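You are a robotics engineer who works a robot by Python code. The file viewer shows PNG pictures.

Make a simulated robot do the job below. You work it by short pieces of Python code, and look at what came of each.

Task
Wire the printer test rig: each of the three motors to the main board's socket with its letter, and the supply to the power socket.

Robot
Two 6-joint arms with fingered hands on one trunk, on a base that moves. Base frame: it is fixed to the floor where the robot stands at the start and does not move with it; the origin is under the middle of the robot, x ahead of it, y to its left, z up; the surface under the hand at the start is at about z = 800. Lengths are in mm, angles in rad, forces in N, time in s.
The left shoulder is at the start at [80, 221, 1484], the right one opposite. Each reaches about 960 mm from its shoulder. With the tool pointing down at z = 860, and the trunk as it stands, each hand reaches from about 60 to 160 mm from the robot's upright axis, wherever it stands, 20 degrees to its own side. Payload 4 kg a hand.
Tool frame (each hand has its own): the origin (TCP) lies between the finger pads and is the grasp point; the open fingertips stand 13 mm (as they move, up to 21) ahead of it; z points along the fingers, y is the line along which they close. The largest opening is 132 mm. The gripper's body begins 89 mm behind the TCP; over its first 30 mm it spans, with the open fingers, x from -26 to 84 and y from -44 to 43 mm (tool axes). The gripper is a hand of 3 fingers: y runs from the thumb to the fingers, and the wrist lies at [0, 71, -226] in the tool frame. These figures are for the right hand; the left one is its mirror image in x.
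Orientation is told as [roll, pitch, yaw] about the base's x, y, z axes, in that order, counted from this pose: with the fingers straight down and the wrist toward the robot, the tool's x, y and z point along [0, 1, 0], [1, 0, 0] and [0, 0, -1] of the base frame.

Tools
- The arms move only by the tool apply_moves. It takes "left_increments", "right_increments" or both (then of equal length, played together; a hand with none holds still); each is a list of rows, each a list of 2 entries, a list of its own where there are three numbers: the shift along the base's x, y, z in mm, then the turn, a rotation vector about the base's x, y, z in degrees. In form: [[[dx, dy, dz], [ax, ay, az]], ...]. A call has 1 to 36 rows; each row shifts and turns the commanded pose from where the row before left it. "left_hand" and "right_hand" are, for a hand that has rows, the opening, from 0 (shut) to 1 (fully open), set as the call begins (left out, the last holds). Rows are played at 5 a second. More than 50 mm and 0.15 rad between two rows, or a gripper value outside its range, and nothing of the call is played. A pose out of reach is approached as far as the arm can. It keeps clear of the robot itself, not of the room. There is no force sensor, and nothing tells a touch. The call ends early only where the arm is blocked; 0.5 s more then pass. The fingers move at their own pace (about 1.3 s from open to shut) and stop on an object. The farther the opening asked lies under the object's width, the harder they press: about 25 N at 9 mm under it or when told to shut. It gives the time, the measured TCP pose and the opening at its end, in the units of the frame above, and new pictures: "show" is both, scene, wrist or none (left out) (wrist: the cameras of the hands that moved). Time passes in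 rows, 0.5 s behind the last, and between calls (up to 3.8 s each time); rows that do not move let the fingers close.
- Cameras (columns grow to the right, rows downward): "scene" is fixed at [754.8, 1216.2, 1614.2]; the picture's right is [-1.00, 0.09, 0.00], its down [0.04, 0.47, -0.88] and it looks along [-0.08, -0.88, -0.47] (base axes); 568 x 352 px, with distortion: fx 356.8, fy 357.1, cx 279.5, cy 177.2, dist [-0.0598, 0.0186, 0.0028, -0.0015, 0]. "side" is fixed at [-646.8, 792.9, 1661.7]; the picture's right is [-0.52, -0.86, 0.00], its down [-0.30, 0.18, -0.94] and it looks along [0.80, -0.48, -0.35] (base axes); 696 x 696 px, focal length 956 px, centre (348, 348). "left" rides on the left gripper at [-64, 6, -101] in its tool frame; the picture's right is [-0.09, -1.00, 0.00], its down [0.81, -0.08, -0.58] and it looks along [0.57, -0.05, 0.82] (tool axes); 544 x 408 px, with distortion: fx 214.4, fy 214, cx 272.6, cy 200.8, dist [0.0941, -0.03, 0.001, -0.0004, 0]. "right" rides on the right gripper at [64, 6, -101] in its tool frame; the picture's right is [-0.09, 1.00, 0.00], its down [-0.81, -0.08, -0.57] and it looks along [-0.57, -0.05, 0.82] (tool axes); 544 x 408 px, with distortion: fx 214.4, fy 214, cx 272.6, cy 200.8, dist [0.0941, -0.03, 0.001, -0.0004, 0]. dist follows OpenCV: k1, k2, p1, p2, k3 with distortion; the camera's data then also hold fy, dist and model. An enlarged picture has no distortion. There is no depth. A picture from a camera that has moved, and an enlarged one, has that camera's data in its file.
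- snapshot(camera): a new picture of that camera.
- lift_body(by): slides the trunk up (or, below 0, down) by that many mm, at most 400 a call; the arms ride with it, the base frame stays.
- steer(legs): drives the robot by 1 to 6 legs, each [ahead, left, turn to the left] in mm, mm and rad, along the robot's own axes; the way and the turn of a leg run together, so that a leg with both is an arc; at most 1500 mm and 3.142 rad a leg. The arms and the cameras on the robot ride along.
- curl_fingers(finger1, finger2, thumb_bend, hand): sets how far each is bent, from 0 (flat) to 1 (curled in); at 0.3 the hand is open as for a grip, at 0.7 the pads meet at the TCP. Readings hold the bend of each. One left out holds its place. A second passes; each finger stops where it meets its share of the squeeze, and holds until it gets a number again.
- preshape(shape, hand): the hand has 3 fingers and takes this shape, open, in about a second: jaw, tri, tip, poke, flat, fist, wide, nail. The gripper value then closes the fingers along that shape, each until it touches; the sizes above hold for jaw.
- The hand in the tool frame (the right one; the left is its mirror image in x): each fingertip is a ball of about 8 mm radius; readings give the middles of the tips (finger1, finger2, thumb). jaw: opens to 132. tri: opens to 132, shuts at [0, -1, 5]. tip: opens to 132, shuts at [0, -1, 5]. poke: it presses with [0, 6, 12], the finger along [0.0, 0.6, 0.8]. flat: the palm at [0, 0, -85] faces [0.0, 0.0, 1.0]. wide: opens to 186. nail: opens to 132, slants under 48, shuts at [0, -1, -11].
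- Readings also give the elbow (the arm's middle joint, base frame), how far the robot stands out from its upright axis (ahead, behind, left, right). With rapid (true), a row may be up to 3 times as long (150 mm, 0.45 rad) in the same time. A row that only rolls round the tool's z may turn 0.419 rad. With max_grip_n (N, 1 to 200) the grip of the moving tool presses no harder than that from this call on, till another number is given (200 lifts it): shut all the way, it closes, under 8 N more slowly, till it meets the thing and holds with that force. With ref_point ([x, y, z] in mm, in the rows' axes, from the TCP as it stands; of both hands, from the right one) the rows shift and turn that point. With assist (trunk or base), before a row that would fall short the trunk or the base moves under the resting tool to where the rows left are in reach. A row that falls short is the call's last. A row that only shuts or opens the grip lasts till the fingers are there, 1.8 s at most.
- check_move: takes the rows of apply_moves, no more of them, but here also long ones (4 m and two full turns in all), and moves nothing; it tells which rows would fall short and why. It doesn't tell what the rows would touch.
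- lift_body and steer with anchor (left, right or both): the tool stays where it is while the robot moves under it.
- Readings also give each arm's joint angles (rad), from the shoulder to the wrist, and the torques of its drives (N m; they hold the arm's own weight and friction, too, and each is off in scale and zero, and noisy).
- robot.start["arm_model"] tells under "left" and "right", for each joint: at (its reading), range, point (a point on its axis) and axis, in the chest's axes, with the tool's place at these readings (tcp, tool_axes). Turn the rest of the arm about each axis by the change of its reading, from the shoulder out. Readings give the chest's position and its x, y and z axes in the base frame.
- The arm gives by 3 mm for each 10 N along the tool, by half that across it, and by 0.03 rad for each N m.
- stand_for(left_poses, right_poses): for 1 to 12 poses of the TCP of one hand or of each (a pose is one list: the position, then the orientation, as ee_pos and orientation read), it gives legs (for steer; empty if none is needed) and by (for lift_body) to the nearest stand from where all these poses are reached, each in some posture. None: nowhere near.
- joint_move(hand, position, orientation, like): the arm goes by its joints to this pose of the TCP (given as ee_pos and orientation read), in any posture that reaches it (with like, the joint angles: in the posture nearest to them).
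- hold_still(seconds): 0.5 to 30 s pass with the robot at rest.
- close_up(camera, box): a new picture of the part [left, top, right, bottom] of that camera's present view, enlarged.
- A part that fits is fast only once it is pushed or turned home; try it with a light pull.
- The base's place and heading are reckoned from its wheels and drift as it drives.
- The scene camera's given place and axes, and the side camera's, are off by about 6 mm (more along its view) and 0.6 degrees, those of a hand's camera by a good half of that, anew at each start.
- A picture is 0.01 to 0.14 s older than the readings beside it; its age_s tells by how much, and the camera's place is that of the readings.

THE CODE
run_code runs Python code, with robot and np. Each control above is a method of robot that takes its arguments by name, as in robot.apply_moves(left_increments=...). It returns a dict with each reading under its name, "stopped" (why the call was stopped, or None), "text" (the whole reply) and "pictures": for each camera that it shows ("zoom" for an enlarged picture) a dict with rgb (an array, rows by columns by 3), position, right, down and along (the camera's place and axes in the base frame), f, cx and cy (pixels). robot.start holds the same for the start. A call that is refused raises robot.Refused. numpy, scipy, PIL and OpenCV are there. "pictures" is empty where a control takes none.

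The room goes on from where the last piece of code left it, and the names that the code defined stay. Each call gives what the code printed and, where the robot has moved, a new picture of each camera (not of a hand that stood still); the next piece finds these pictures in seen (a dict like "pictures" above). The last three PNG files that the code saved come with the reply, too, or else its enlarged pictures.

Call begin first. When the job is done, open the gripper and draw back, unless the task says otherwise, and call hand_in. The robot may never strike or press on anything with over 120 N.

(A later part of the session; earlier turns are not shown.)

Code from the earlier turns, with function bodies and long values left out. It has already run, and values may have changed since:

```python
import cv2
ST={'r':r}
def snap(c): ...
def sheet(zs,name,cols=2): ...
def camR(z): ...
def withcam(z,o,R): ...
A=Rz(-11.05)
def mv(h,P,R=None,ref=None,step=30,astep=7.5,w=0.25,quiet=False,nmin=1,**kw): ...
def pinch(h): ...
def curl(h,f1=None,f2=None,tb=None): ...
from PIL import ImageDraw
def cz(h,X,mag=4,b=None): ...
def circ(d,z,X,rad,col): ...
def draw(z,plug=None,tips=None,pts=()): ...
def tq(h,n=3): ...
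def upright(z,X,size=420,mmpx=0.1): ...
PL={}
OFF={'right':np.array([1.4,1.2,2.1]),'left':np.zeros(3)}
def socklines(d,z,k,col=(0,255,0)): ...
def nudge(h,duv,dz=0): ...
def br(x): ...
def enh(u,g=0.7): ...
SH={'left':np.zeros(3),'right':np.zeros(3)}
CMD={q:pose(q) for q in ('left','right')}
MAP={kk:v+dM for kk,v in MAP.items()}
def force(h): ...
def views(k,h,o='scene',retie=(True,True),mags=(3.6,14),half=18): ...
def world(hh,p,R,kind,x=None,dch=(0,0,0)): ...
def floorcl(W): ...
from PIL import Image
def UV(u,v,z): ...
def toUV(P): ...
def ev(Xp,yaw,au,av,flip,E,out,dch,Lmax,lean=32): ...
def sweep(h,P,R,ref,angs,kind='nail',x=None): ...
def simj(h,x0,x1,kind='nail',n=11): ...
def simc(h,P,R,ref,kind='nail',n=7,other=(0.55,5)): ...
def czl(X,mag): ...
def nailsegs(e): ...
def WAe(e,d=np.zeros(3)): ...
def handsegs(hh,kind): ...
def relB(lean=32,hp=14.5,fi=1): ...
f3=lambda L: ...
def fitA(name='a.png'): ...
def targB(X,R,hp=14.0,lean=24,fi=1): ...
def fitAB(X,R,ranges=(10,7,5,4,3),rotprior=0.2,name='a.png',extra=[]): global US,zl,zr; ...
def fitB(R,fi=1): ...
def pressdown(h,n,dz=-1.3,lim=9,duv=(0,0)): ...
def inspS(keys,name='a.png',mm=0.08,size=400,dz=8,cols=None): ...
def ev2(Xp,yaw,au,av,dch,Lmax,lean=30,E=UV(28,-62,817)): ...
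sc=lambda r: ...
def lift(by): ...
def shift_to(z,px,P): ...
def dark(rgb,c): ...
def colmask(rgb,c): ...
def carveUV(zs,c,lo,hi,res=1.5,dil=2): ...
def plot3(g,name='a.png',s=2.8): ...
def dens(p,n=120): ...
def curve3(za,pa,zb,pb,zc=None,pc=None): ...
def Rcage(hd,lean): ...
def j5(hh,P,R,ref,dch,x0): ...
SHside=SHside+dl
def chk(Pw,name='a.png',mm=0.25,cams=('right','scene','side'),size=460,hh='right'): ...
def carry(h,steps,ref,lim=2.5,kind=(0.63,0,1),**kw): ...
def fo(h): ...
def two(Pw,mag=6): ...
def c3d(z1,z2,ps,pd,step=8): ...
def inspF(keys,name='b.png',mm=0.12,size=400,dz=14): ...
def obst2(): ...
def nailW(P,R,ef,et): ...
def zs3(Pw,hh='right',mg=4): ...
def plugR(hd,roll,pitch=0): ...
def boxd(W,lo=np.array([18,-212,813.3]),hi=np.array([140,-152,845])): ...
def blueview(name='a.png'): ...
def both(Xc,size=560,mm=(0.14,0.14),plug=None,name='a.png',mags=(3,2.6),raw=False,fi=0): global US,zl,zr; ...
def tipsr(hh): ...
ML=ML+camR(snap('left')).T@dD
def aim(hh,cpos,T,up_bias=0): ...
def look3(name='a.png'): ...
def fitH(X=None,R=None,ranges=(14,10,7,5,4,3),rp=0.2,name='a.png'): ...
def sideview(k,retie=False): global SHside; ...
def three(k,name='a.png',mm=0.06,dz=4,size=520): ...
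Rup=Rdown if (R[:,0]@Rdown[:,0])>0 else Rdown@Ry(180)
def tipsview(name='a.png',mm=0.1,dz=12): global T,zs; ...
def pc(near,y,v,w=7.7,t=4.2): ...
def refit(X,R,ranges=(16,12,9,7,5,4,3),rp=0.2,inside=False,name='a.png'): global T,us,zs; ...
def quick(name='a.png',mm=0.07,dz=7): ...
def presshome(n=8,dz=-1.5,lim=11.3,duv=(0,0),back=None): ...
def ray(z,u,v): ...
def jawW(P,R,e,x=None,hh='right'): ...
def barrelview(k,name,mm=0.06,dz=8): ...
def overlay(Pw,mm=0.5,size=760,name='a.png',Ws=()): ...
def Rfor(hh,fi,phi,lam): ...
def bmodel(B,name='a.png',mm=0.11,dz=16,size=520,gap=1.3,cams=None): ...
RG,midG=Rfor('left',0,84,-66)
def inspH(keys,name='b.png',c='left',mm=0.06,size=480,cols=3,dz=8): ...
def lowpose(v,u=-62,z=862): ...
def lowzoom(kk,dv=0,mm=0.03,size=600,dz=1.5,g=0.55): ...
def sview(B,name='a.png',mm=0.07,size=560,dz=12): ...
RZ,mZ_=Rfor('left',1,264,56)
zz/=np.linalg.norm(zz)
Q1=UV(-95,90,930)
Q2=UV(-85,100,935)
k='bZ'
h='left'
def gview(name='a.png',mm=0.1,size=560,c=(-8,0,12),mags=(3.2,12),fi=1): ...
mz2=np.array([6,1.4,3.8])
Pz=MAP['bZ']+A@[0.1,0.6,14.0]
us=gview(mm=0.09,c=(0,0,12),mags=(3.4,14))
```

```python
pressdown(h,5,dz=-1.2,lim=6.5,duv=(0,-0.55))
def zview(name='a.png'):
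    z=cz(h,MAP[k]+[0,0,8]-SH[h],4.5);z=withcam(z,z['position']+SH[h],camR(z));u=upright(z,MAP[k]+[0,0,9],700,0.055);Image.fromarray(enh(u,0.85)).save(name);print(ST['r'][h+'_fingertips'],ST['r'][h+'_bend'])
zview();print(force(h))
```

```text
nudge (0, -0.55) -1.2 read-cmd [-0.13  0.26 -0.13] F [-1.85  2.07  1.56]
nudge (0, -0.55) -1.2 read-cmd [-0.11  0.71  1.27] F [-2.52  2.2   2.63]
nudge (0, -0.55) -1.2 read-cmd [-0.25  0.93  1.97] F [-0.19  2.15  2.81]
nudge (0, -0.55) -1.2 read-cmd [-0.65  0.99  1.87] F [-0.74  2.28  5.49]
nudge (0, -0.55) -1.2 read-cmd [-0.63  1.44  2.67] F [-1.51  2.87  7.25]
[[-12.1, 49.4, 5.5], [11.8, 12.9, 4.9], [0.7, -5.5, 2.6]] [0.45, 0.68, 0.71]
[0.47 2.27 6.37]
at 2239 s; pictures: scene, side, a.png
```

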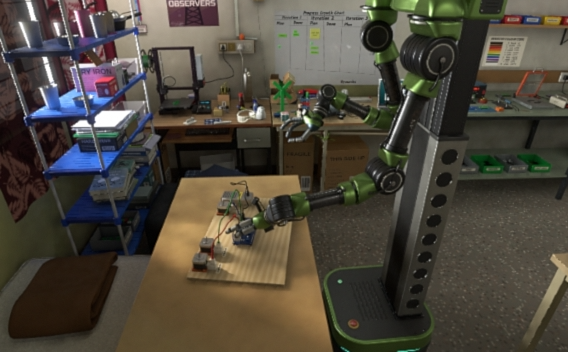

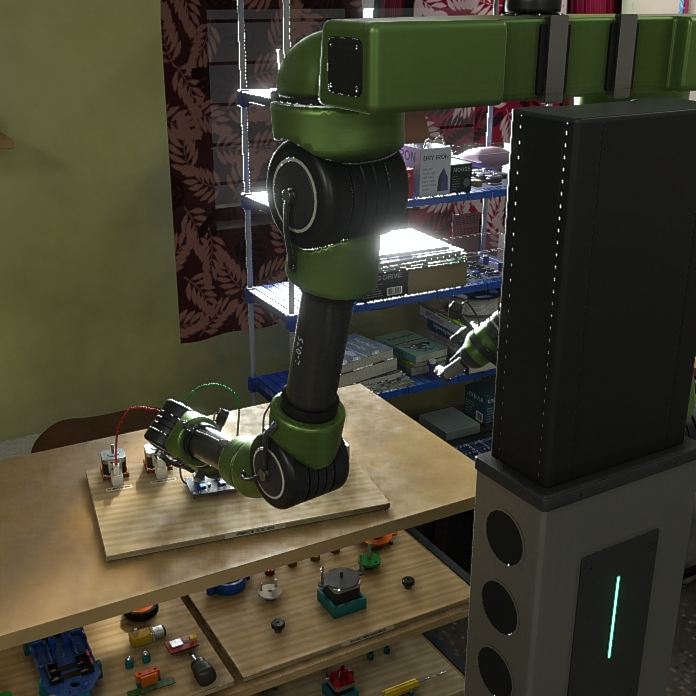

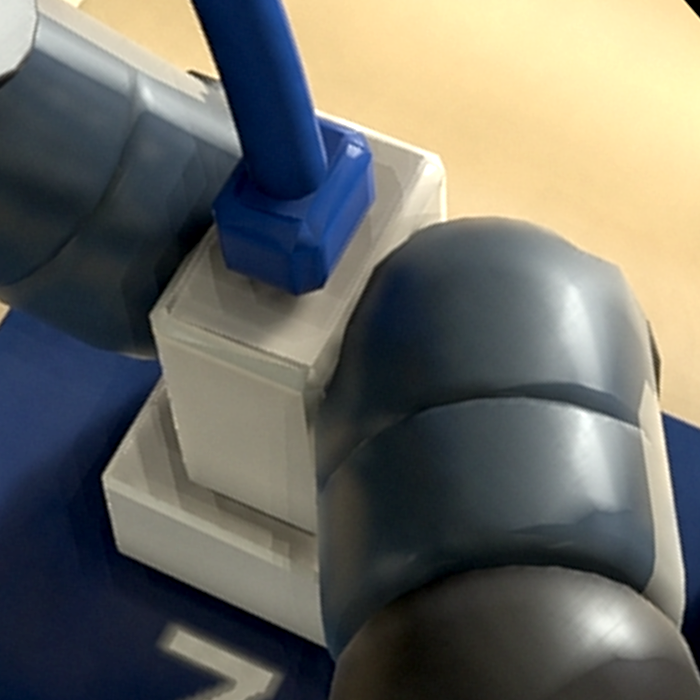

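```python
def zov(name='a.png',shift=(0,0)):
    z=cz(h,MAP[k]+[0,0,8]-SH[h],4.5);z=withcam(z,z['position']+SH[h],camR(z));u=upright(z,MAP[k]+[0,0,9],700,0.055)
    u2=withcam(u,u['position']-u['right']*shift[0]*0.055-u['down']*shift[1]*0.055,camR(u))
    im=Image.fromarray(draw({**u2,'rgb':enh(u,0.85)},(MAP[k],Rup)));d=ImageDraw.Draw(im);socklines(d,u2,k);im.save(name);return u
u=zov()
```

```text
at 2239 s; pictures: a.png
```

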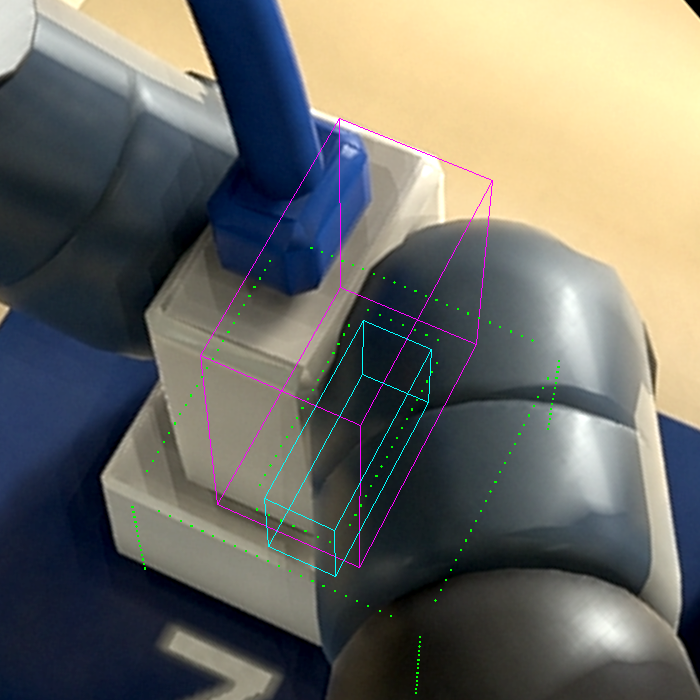

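```python
SH[h]=SH[h]+u['right']*29*0.055+u['down']*19*0.055
nudge(h,(-0.5,-1.7),-0.4)
u=zov();print(force(h),ST['r'][h+'_fingertips'])
```

```text
nudge (-0.5, -1.7) -0.4 read-cmd [-0.77  2.31  1.78] F [-0.    4.32  6.84]
[0.37 4.76 6.05] [[-12.1, 49.4, 5.5], [11.5, 12.7, 4.9], [0.1, -5.9, 2.8]]
at 2241 s; pictures: scene, side, a.png
```

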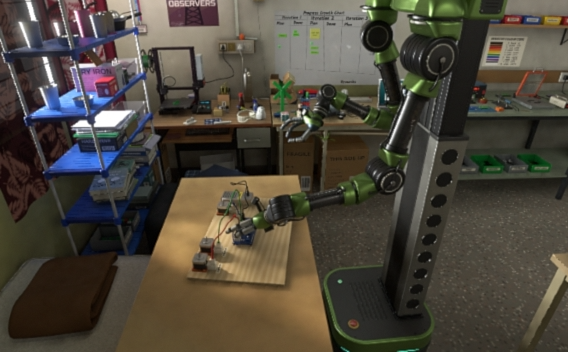

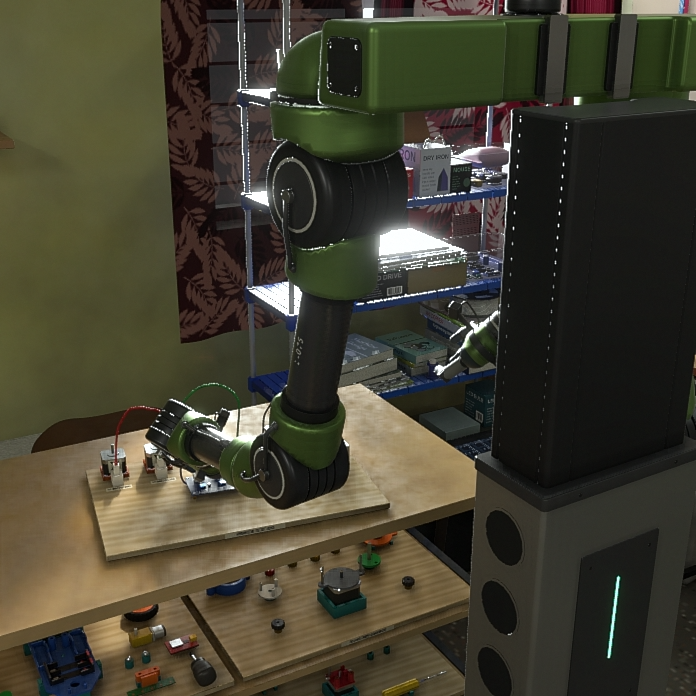

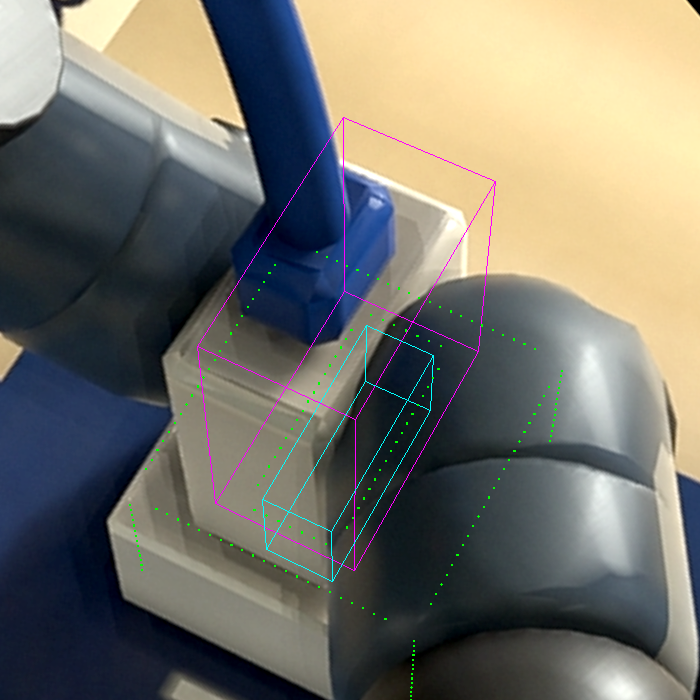

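```python
nudge(h,(-0.3,-1.3),-1.2)
u=zov();print(force(h),ST['r'][h+'_fingertips'])
```

```text
nudge (-0.3, -1.3) -1.2 read-cmd [0.46 2.59 3.79] F [-0.33  5.49  7.18]
[3.95 9.04 4.23] [[-12.1, 49.4, 5.5], [11.5, 12.7, 4.9], [0.1, -5.9, 2.8]]
at 2243 s; pictures: scene, left, side, a.png
```

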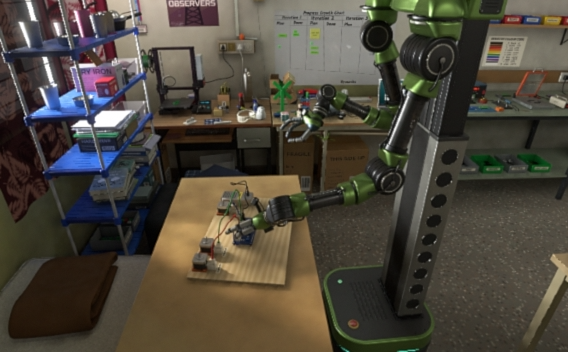

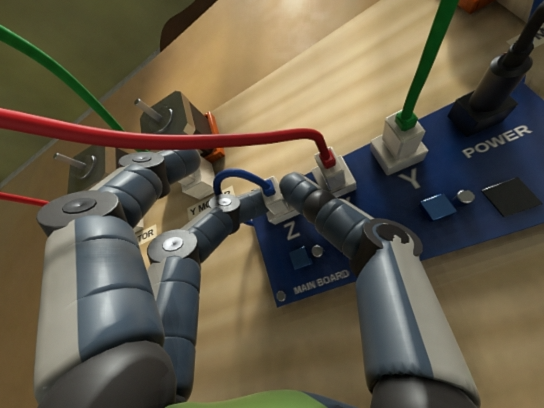

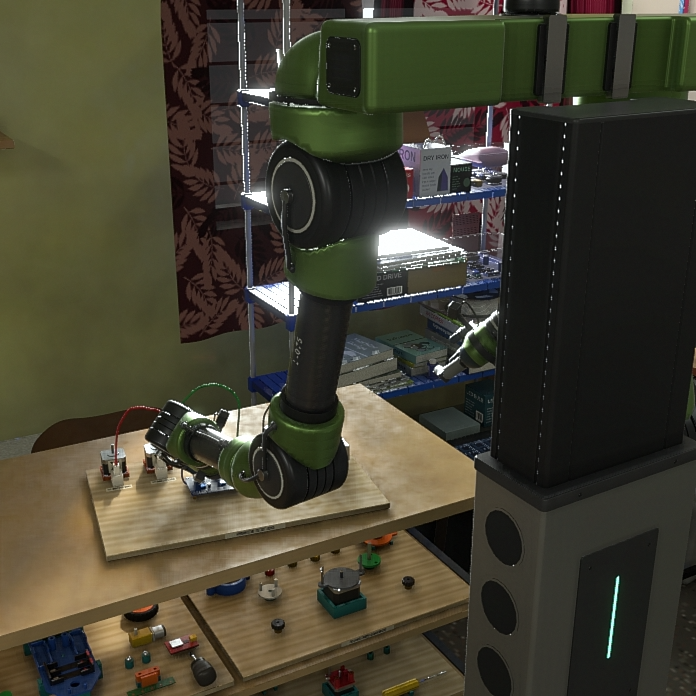

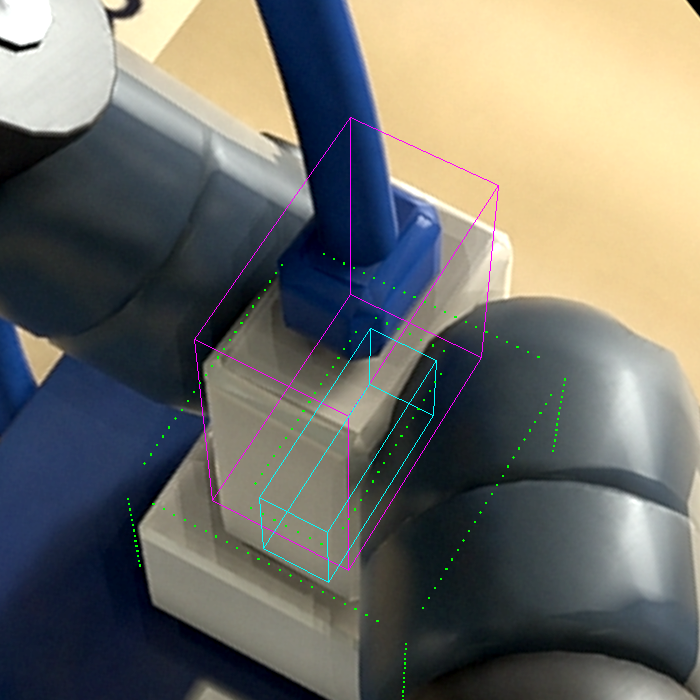

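```python
nudge(h,(0.3,1.5),1.0);nudge(h,(0,0.8),2.6);print(force(h))
curl('left',f2=0.645,tb=0.672)
nudge(h,(-1,2.0),2.5)
u=zov();print(force(h),ST['r'][h+'_fingertips'])
```

```text
nudge (0.3, 1.5) 1.0 read-cmd [0.76 3.55 0.68] F [2.44 5.38 2.  ]
nudge (0, 0.8) 2.6 read-cmd [ 0.85  3.16 -1.54] F [ 3.17  3.42 -2.02]
[ 2.55  3.3  -2.49]
left tips [[-12.1, 49.4, 5.5], [11.5, 17.6, 5.0], [-0.5, -12.1, 4.3]] [0.45, 0.64, 0.68]
nudge (-1, 2.0) 2.5 read-cmd [0.31 0.23 0.06] F [ 2.29 -0.18 -1.55]
[ 0.21  0.33 -0.23] [[-12.1, 49.4, 5.5], [11.5, 17.6, 5.0], [-0.3, -14.0, 3.8]]
at 2248 s; pictures: scene, left, side, a.png
```

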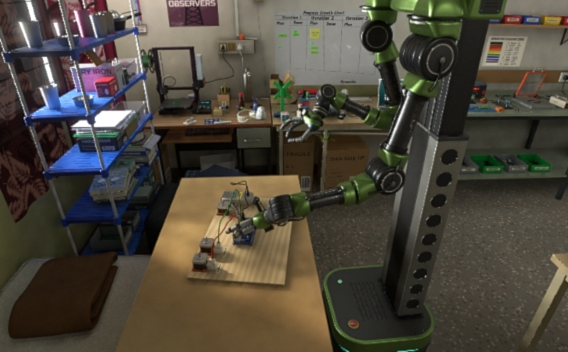

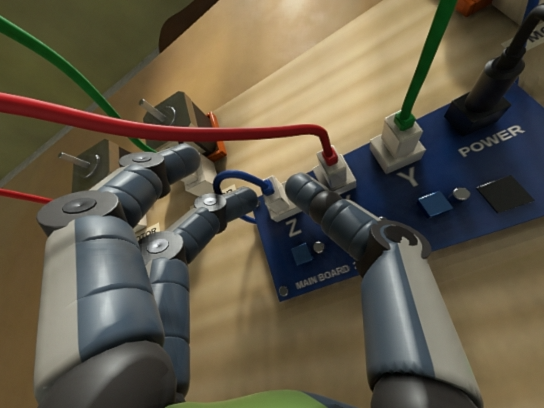

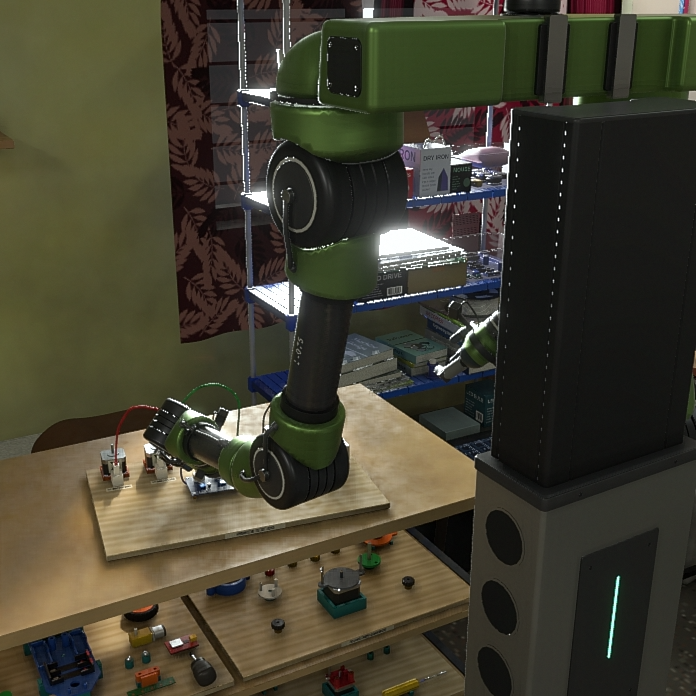

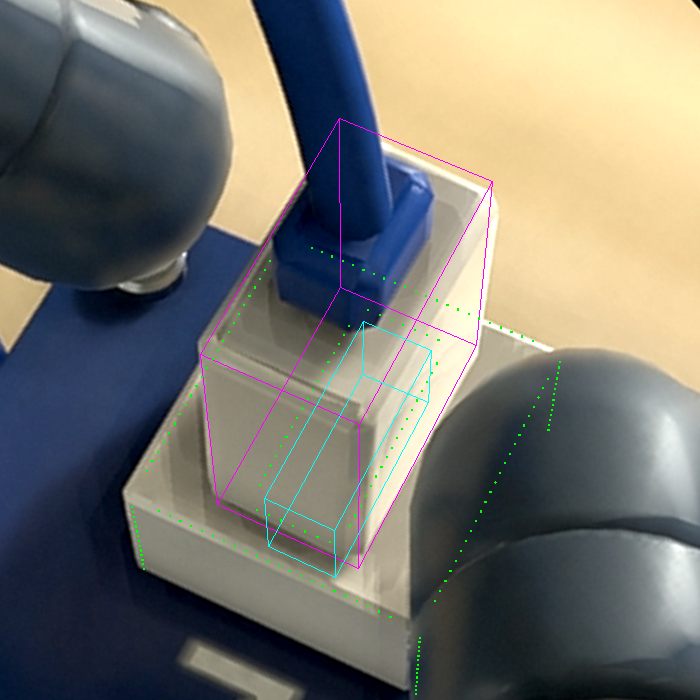

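```python
mv('left',pinch('left')-zz*26+[0,0,8],step=7,w=0,quiet=True)
mv('left',Pz-zz*80+[0,0,25]-OFF['left'],RZ,ref=mZ_,step=15,quiet=True)
mv('left',Q2,RZ,ref=midG,step=20,quiet=True)
mv('left',Q1,RG,ref=midG,step=25,astep=6,quiet=True)
curl('left',f1=0.635,f2=0.37,tb=0.655)
mv('left',lowpose(48,z=858),RG,ref=midG,step=20)
SH['left']=np.array([4.0,2.0,2.0])
inspH(['bZ','bX','bY','bP'],'a.png',mm=0.055,size=560,cols=2)
```

```text
left tips [[-12.0, 20.8, 5.1], [12.2, 58.3, 5.7], [-0.3, -18.2, 4.3]] [0.62, 0.39, 0.65]
left pinch [717.43 216.47 866.84] read-cmd [0.3  0.38 0.83] q [-0.124, -0.276, 0.0, 1.691, -0.693, -0.723, -0.503]
at 2259 s; pictures: scene, left, side, a.png
```

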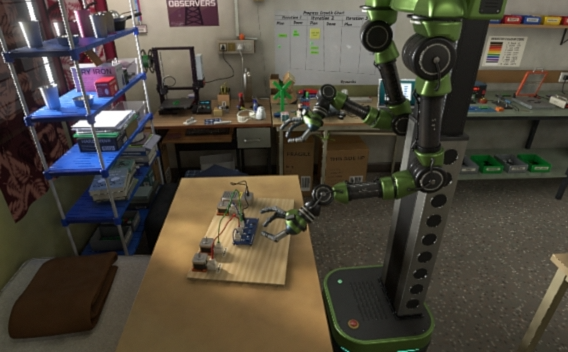

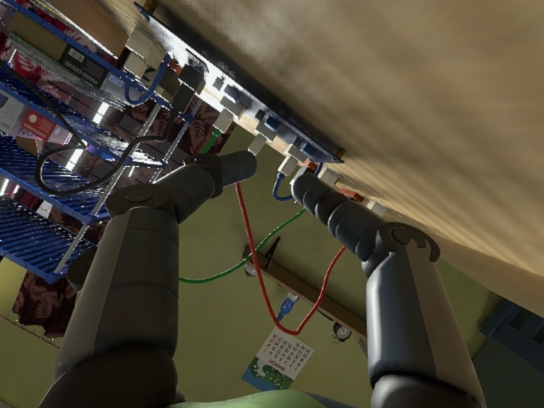

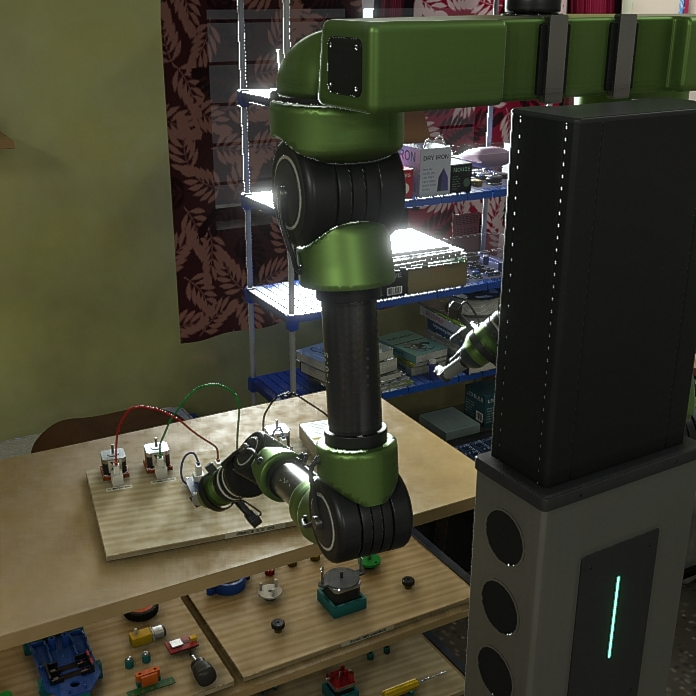

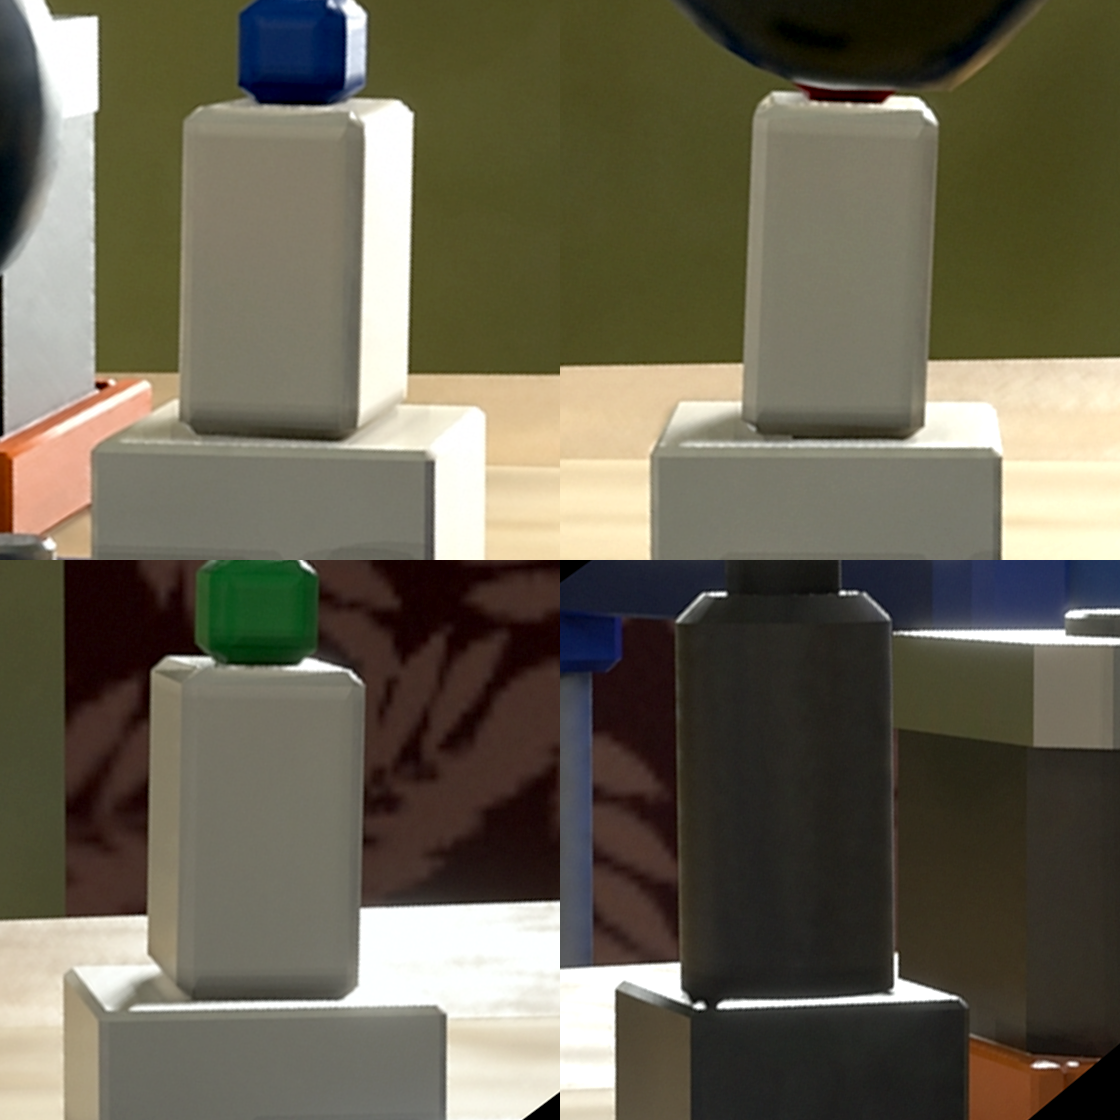

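```python
ims=[]
for kk,v in (('bZ',85),('bX',49),('bY',12)):
    mv('left',lowpose(v,u=-45,z=848),RG,ref=midG,step=15,quiet=True,w=0)
    ims.append(lowzoom(kk,0,mm=0.035,size=520,dz=1.5,g=1.0))
Image.fromarray(np.hstack(ims)).save('a.png');print(toUV(snap('left')['position']),floorcl(world('left',*CMD['left'],(0.38,6,0))))
```

```text
[-165.61   -4.71  848.  ] (np.float64(21.2), 'th')
at 2262 s; pictures: scene, left, side, a.png
```

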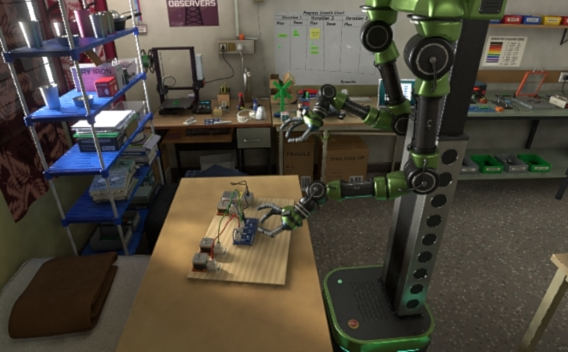

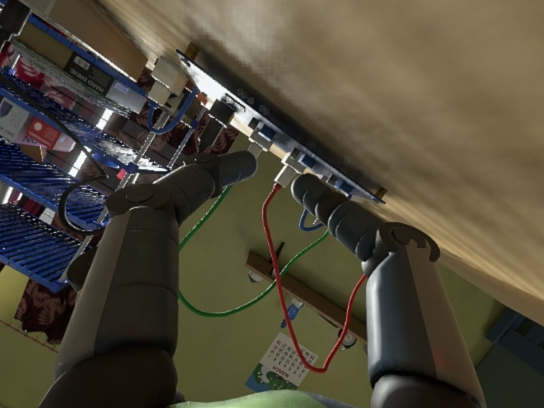

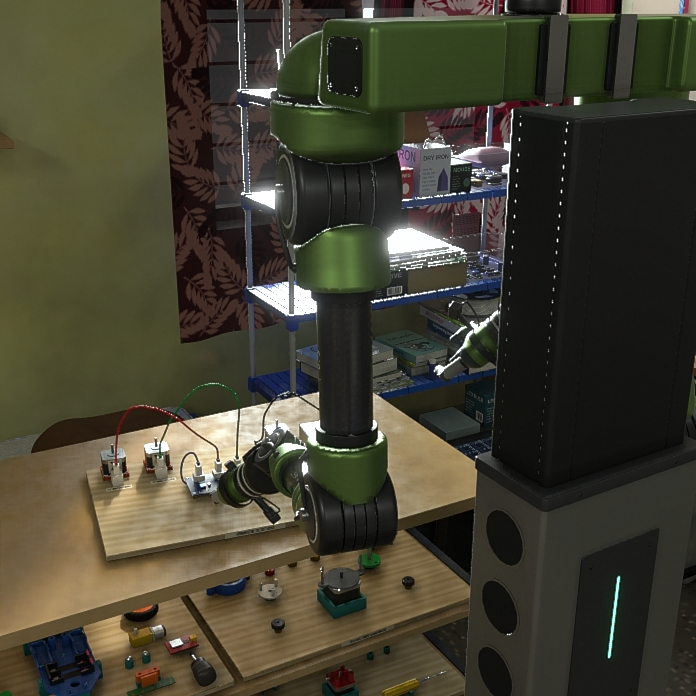

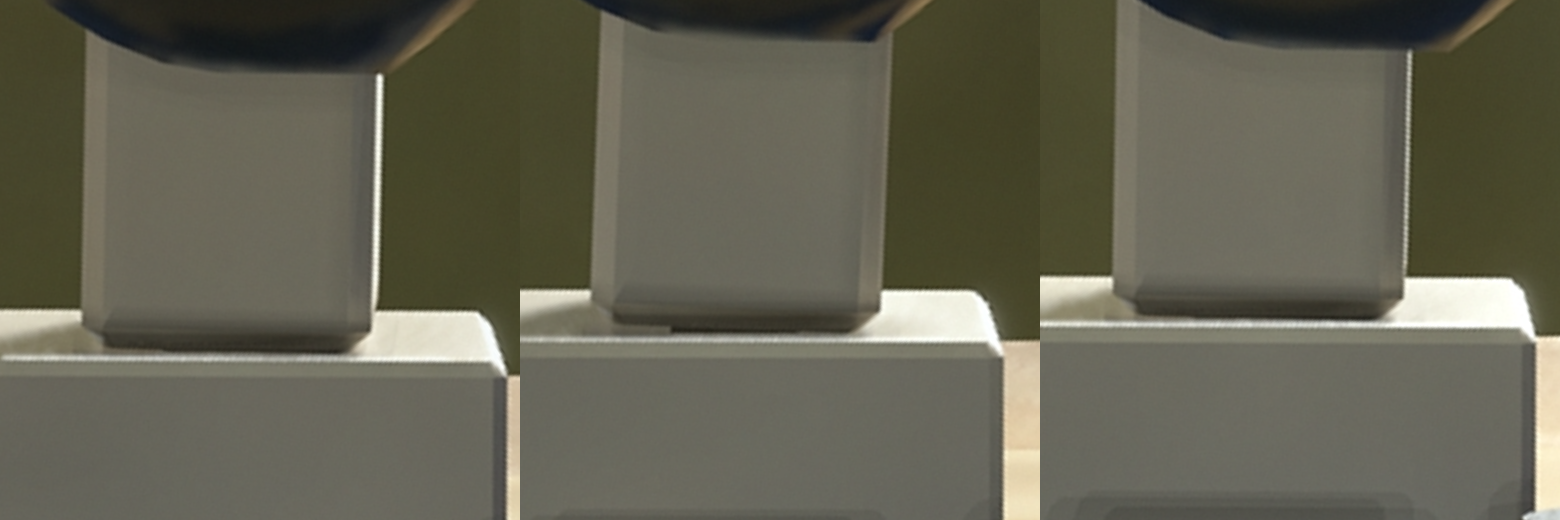

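```python
mv('left',UV(-100,12,900),RG,ref=midG,step=20,quiet=True)
Pn=UV(-130,300,1010)
if simc('left',Pn,RG,midG,(0.38,6,0),5,(0.45,6,1)): mv('left',Pn,RG,ref=midG,step=30)
Pn=np.array([640,620,1100.])
if simc('left',Pn,RG,midG,(0.38,6,0),4,(0.45,6,1)): mv('left',Pn,RG,ref=midG,step=30)
z0_=[[[0,0,0],[0,0,0]]]*8
r=robot.apply_moves(left_increments=z0_,right_increments=z0_,left_hand=1.0,right_hand=1.0);ST['r']=r;print(r['stopped'],r['left_bend'],r['right_bend'])
robot.hold_still(seconds=30);ST['r']=robot.hold_still(seconds=30)
SH['scene']=np.array([-2.67,12.26,-5.97])
inspS(['mX','mY','mZ','sup','bZ','bX','bY','bP'],'a.png',cols=4,size=400,mm=0.09,dz=10)
z=cz('side',UV(50,10,860)-SHside,2.4);Image.fromarray(cv2.resize(z['rgb'],None,fx=1.5,fy=1.5,interpolation=cv2.INTER_CUBIC)).save('b.png')
```

```text
0.25 [ 0.05 -0.4   1.98 -0.45 -0.78 -0.85] rig 90.5 ('f2', 'green') other 287.3 ('upper', 'upper') floor 101.1 th
0.5 [ 0.34 -0.35  2.03 -0.12 -0.78 -1.29] rig 105.0 ('f2', 'green') other 265.1 ('upper', 'upper') floor 128.4 th
0.75 [ 0.57 -0.24  2.02  0.13 -0.89 -1.59] rig 116.0 ('f2', 'red') other 275.9 ('upper', 'upper') floor 155.8 th
1.0 [ 0.74 -0.1   1.97  0.27 -1.01 -1.77] rig 155.2 ('f2', 'red') other 313.2 ('upper', 'upper') floor 183.2 th
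left pinch [ 699.54  476.6  1018.44] read-cmd [ 0.28 -0.72 -0.77] q [0.745, -0.112, 0.0, 1.986, 0.281, -1.016, -1.78]
0.33 [ 0.88 -0.02  1.98  0.37 -1.13 -1.88] rig 211.7 ('f2', 'red') other 323.2 ('upper', 'upper') floor 215.2 th
0.67 [ 0.99  0.08  1.95  0.45 -1.25 -1.96] rig 270.1 ('f2', 'red') other 323.9 ('upper', 'upper') floor 256.4 th
1.0 [ 1.09  0.19  1.9   0.51 -1.34 -2.01] rig 329.3 ('f2', 'red') other 323.9 ('upper', 'upper') floor 286.5 th
left pinch [ 646.14  626.25 1108.58] read-cmd [-0.25  2.01 -0.17] q [1.101, 0.188, 0.0, 1.916, 0.515, -1.349, -2.007]
None [0.3, 0.3, 0.3] [0.3, 0.3, 0.3]
at 2332 s; pictures: scene, right, left, side, a.png, b.png
```

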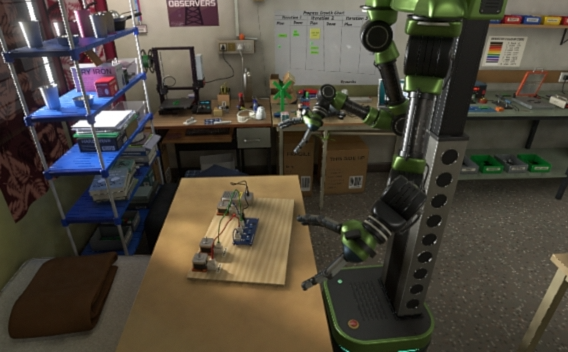

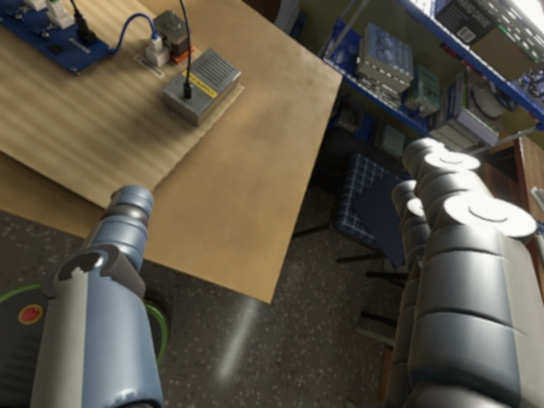

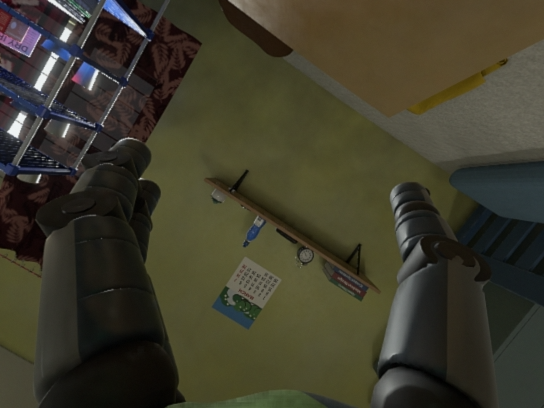

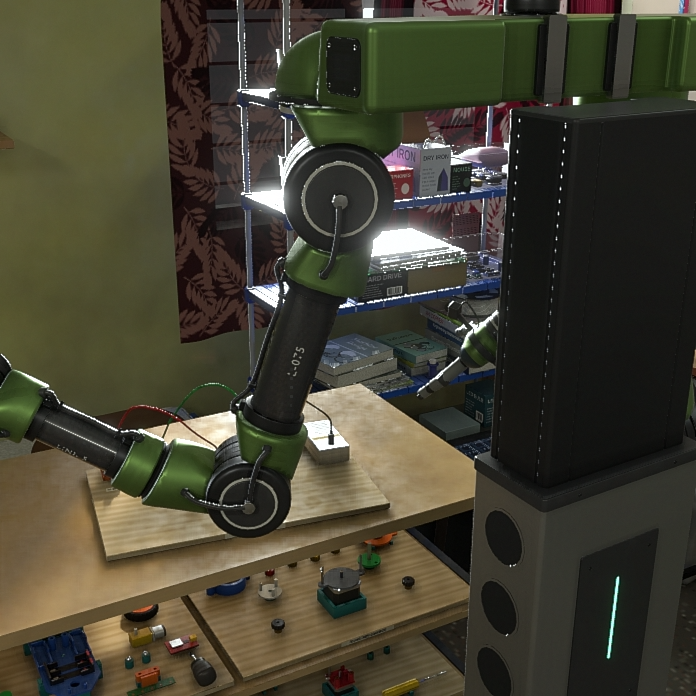

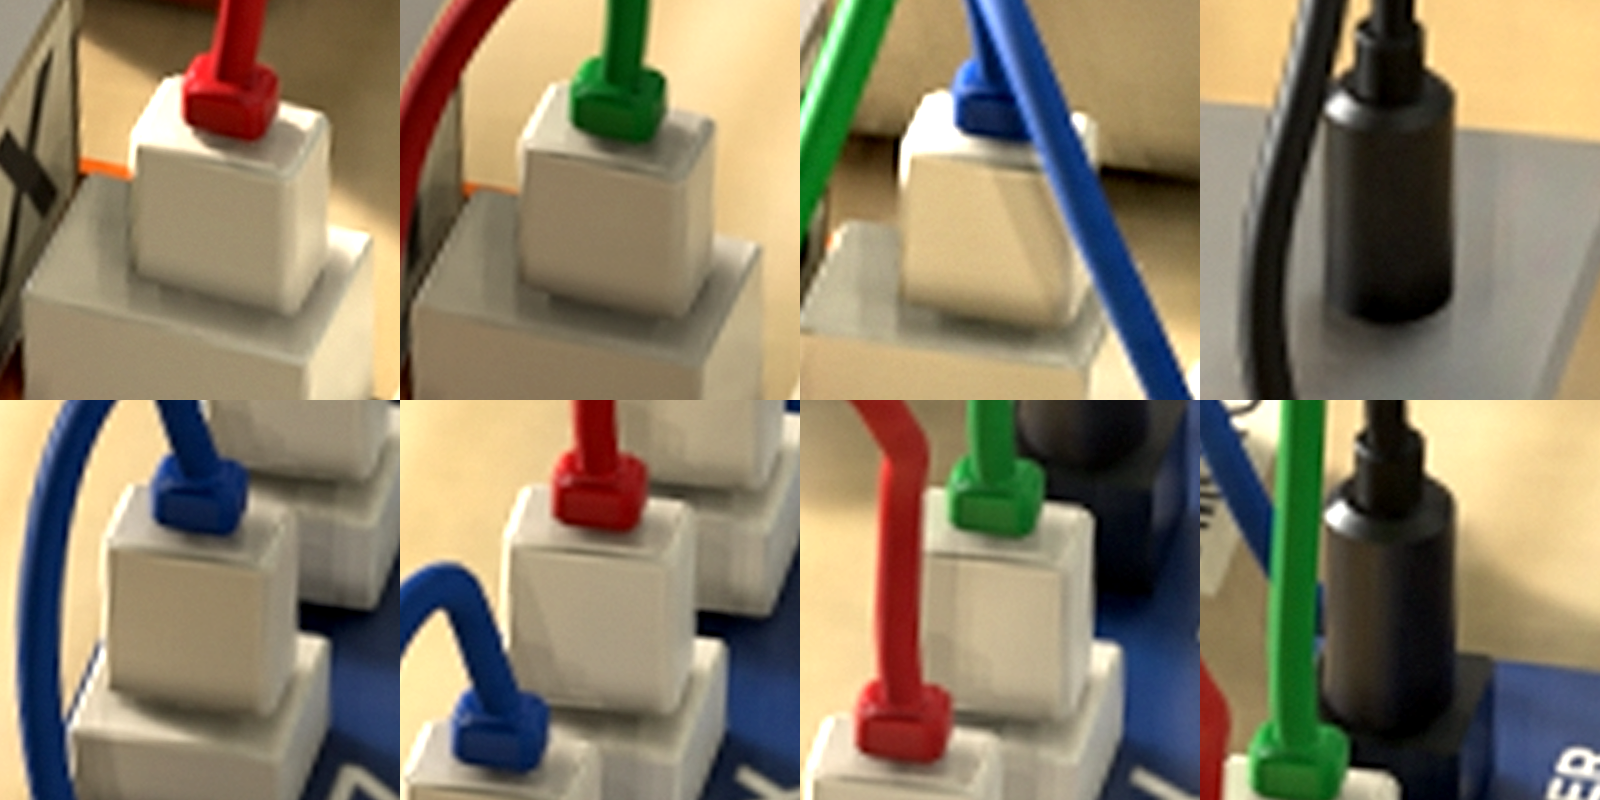

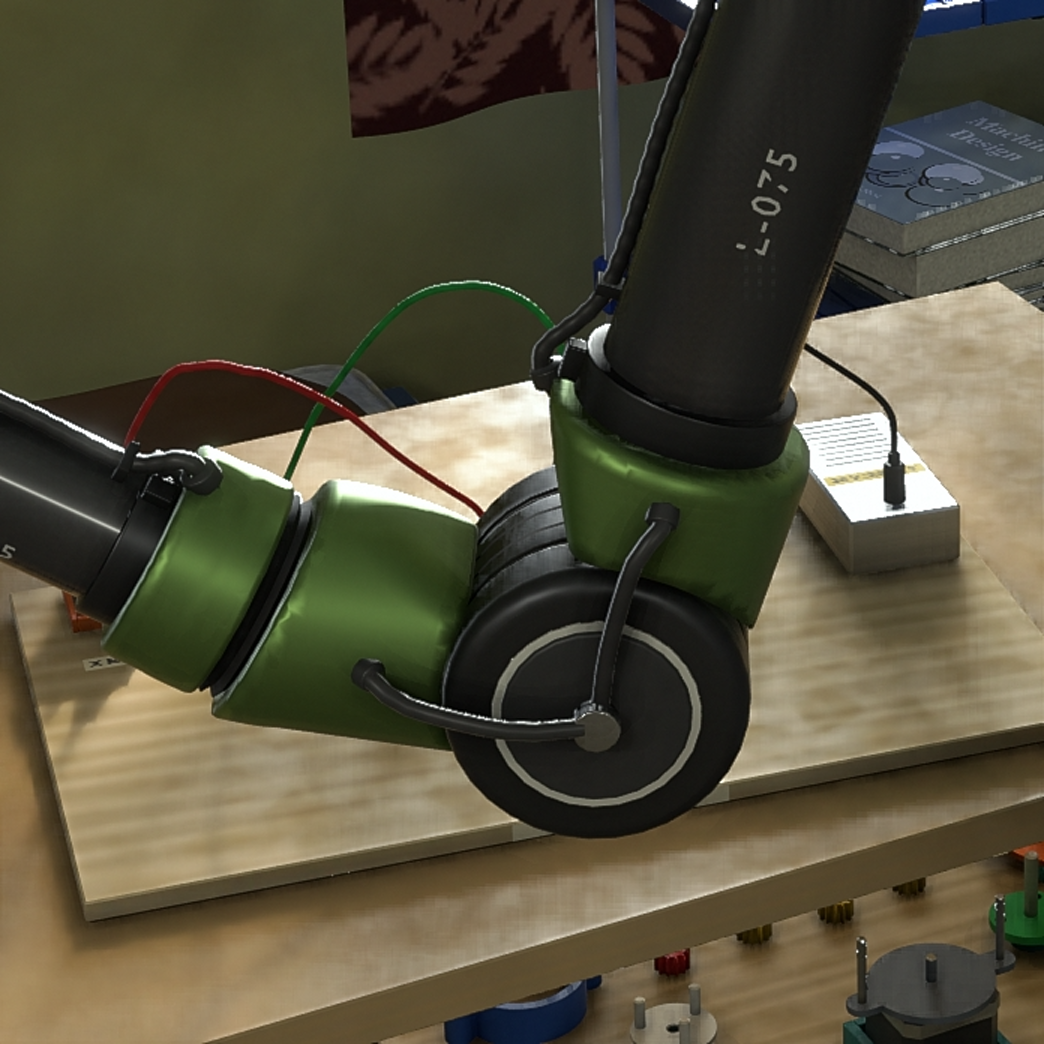

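```python
a=robot.start['pictures']['scene']['rgb'][165:300,160:320];b=snap('scene')['rgb'][165:300,160:320]
Image.fromarray(cv2.resize(np.hstack([a,b]),None,fx=4,fy=4,interpolation=cv2.INTER_CUBIC)).save('a.png')
z=robot.close_up(camera='scene',box=[180,175,300,285])['pictures']['zoom'];Image.fromarray(cv2.resize(z['rgb'],None,fx=2,fy=2,interpolation=cv2.INTER_CUBIC)).save('b.png')
```

```text
at 2332 s; pictures: a.png, b.png
```

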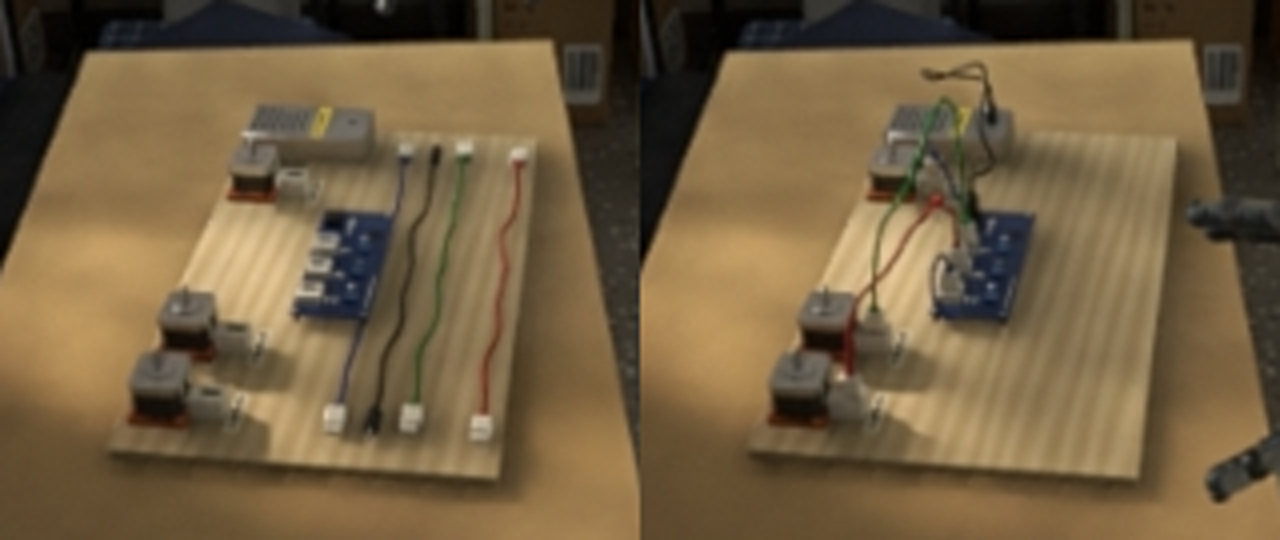

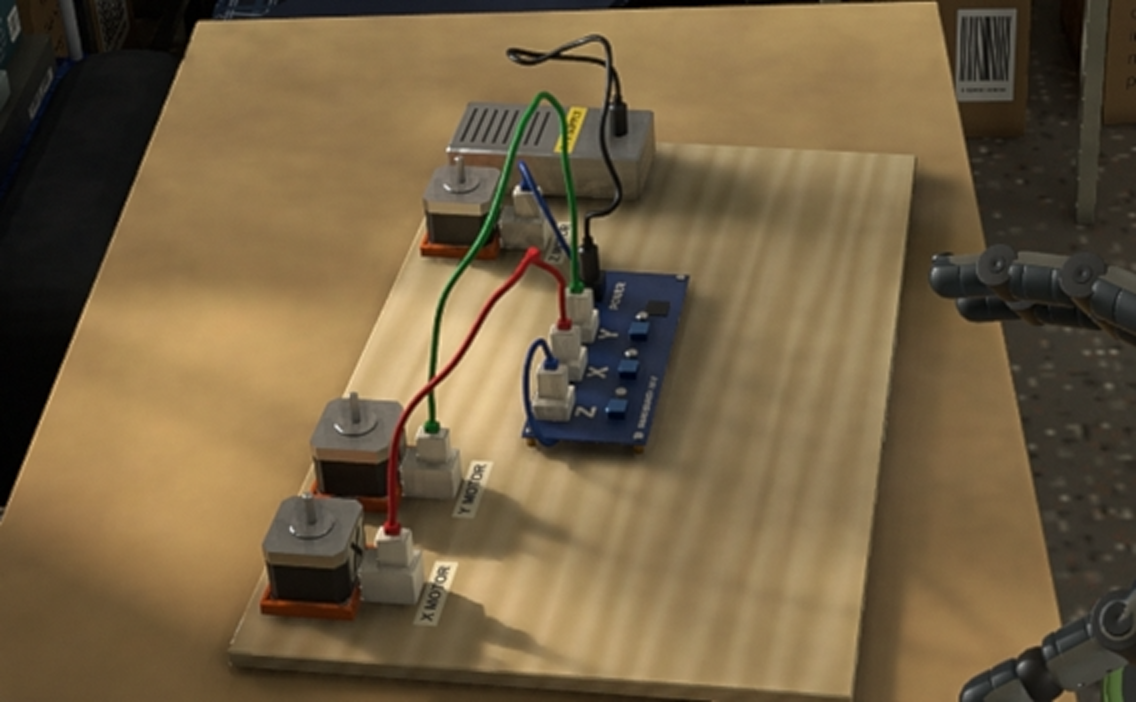

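Request:
hand_in()

```text
Handed in.
```

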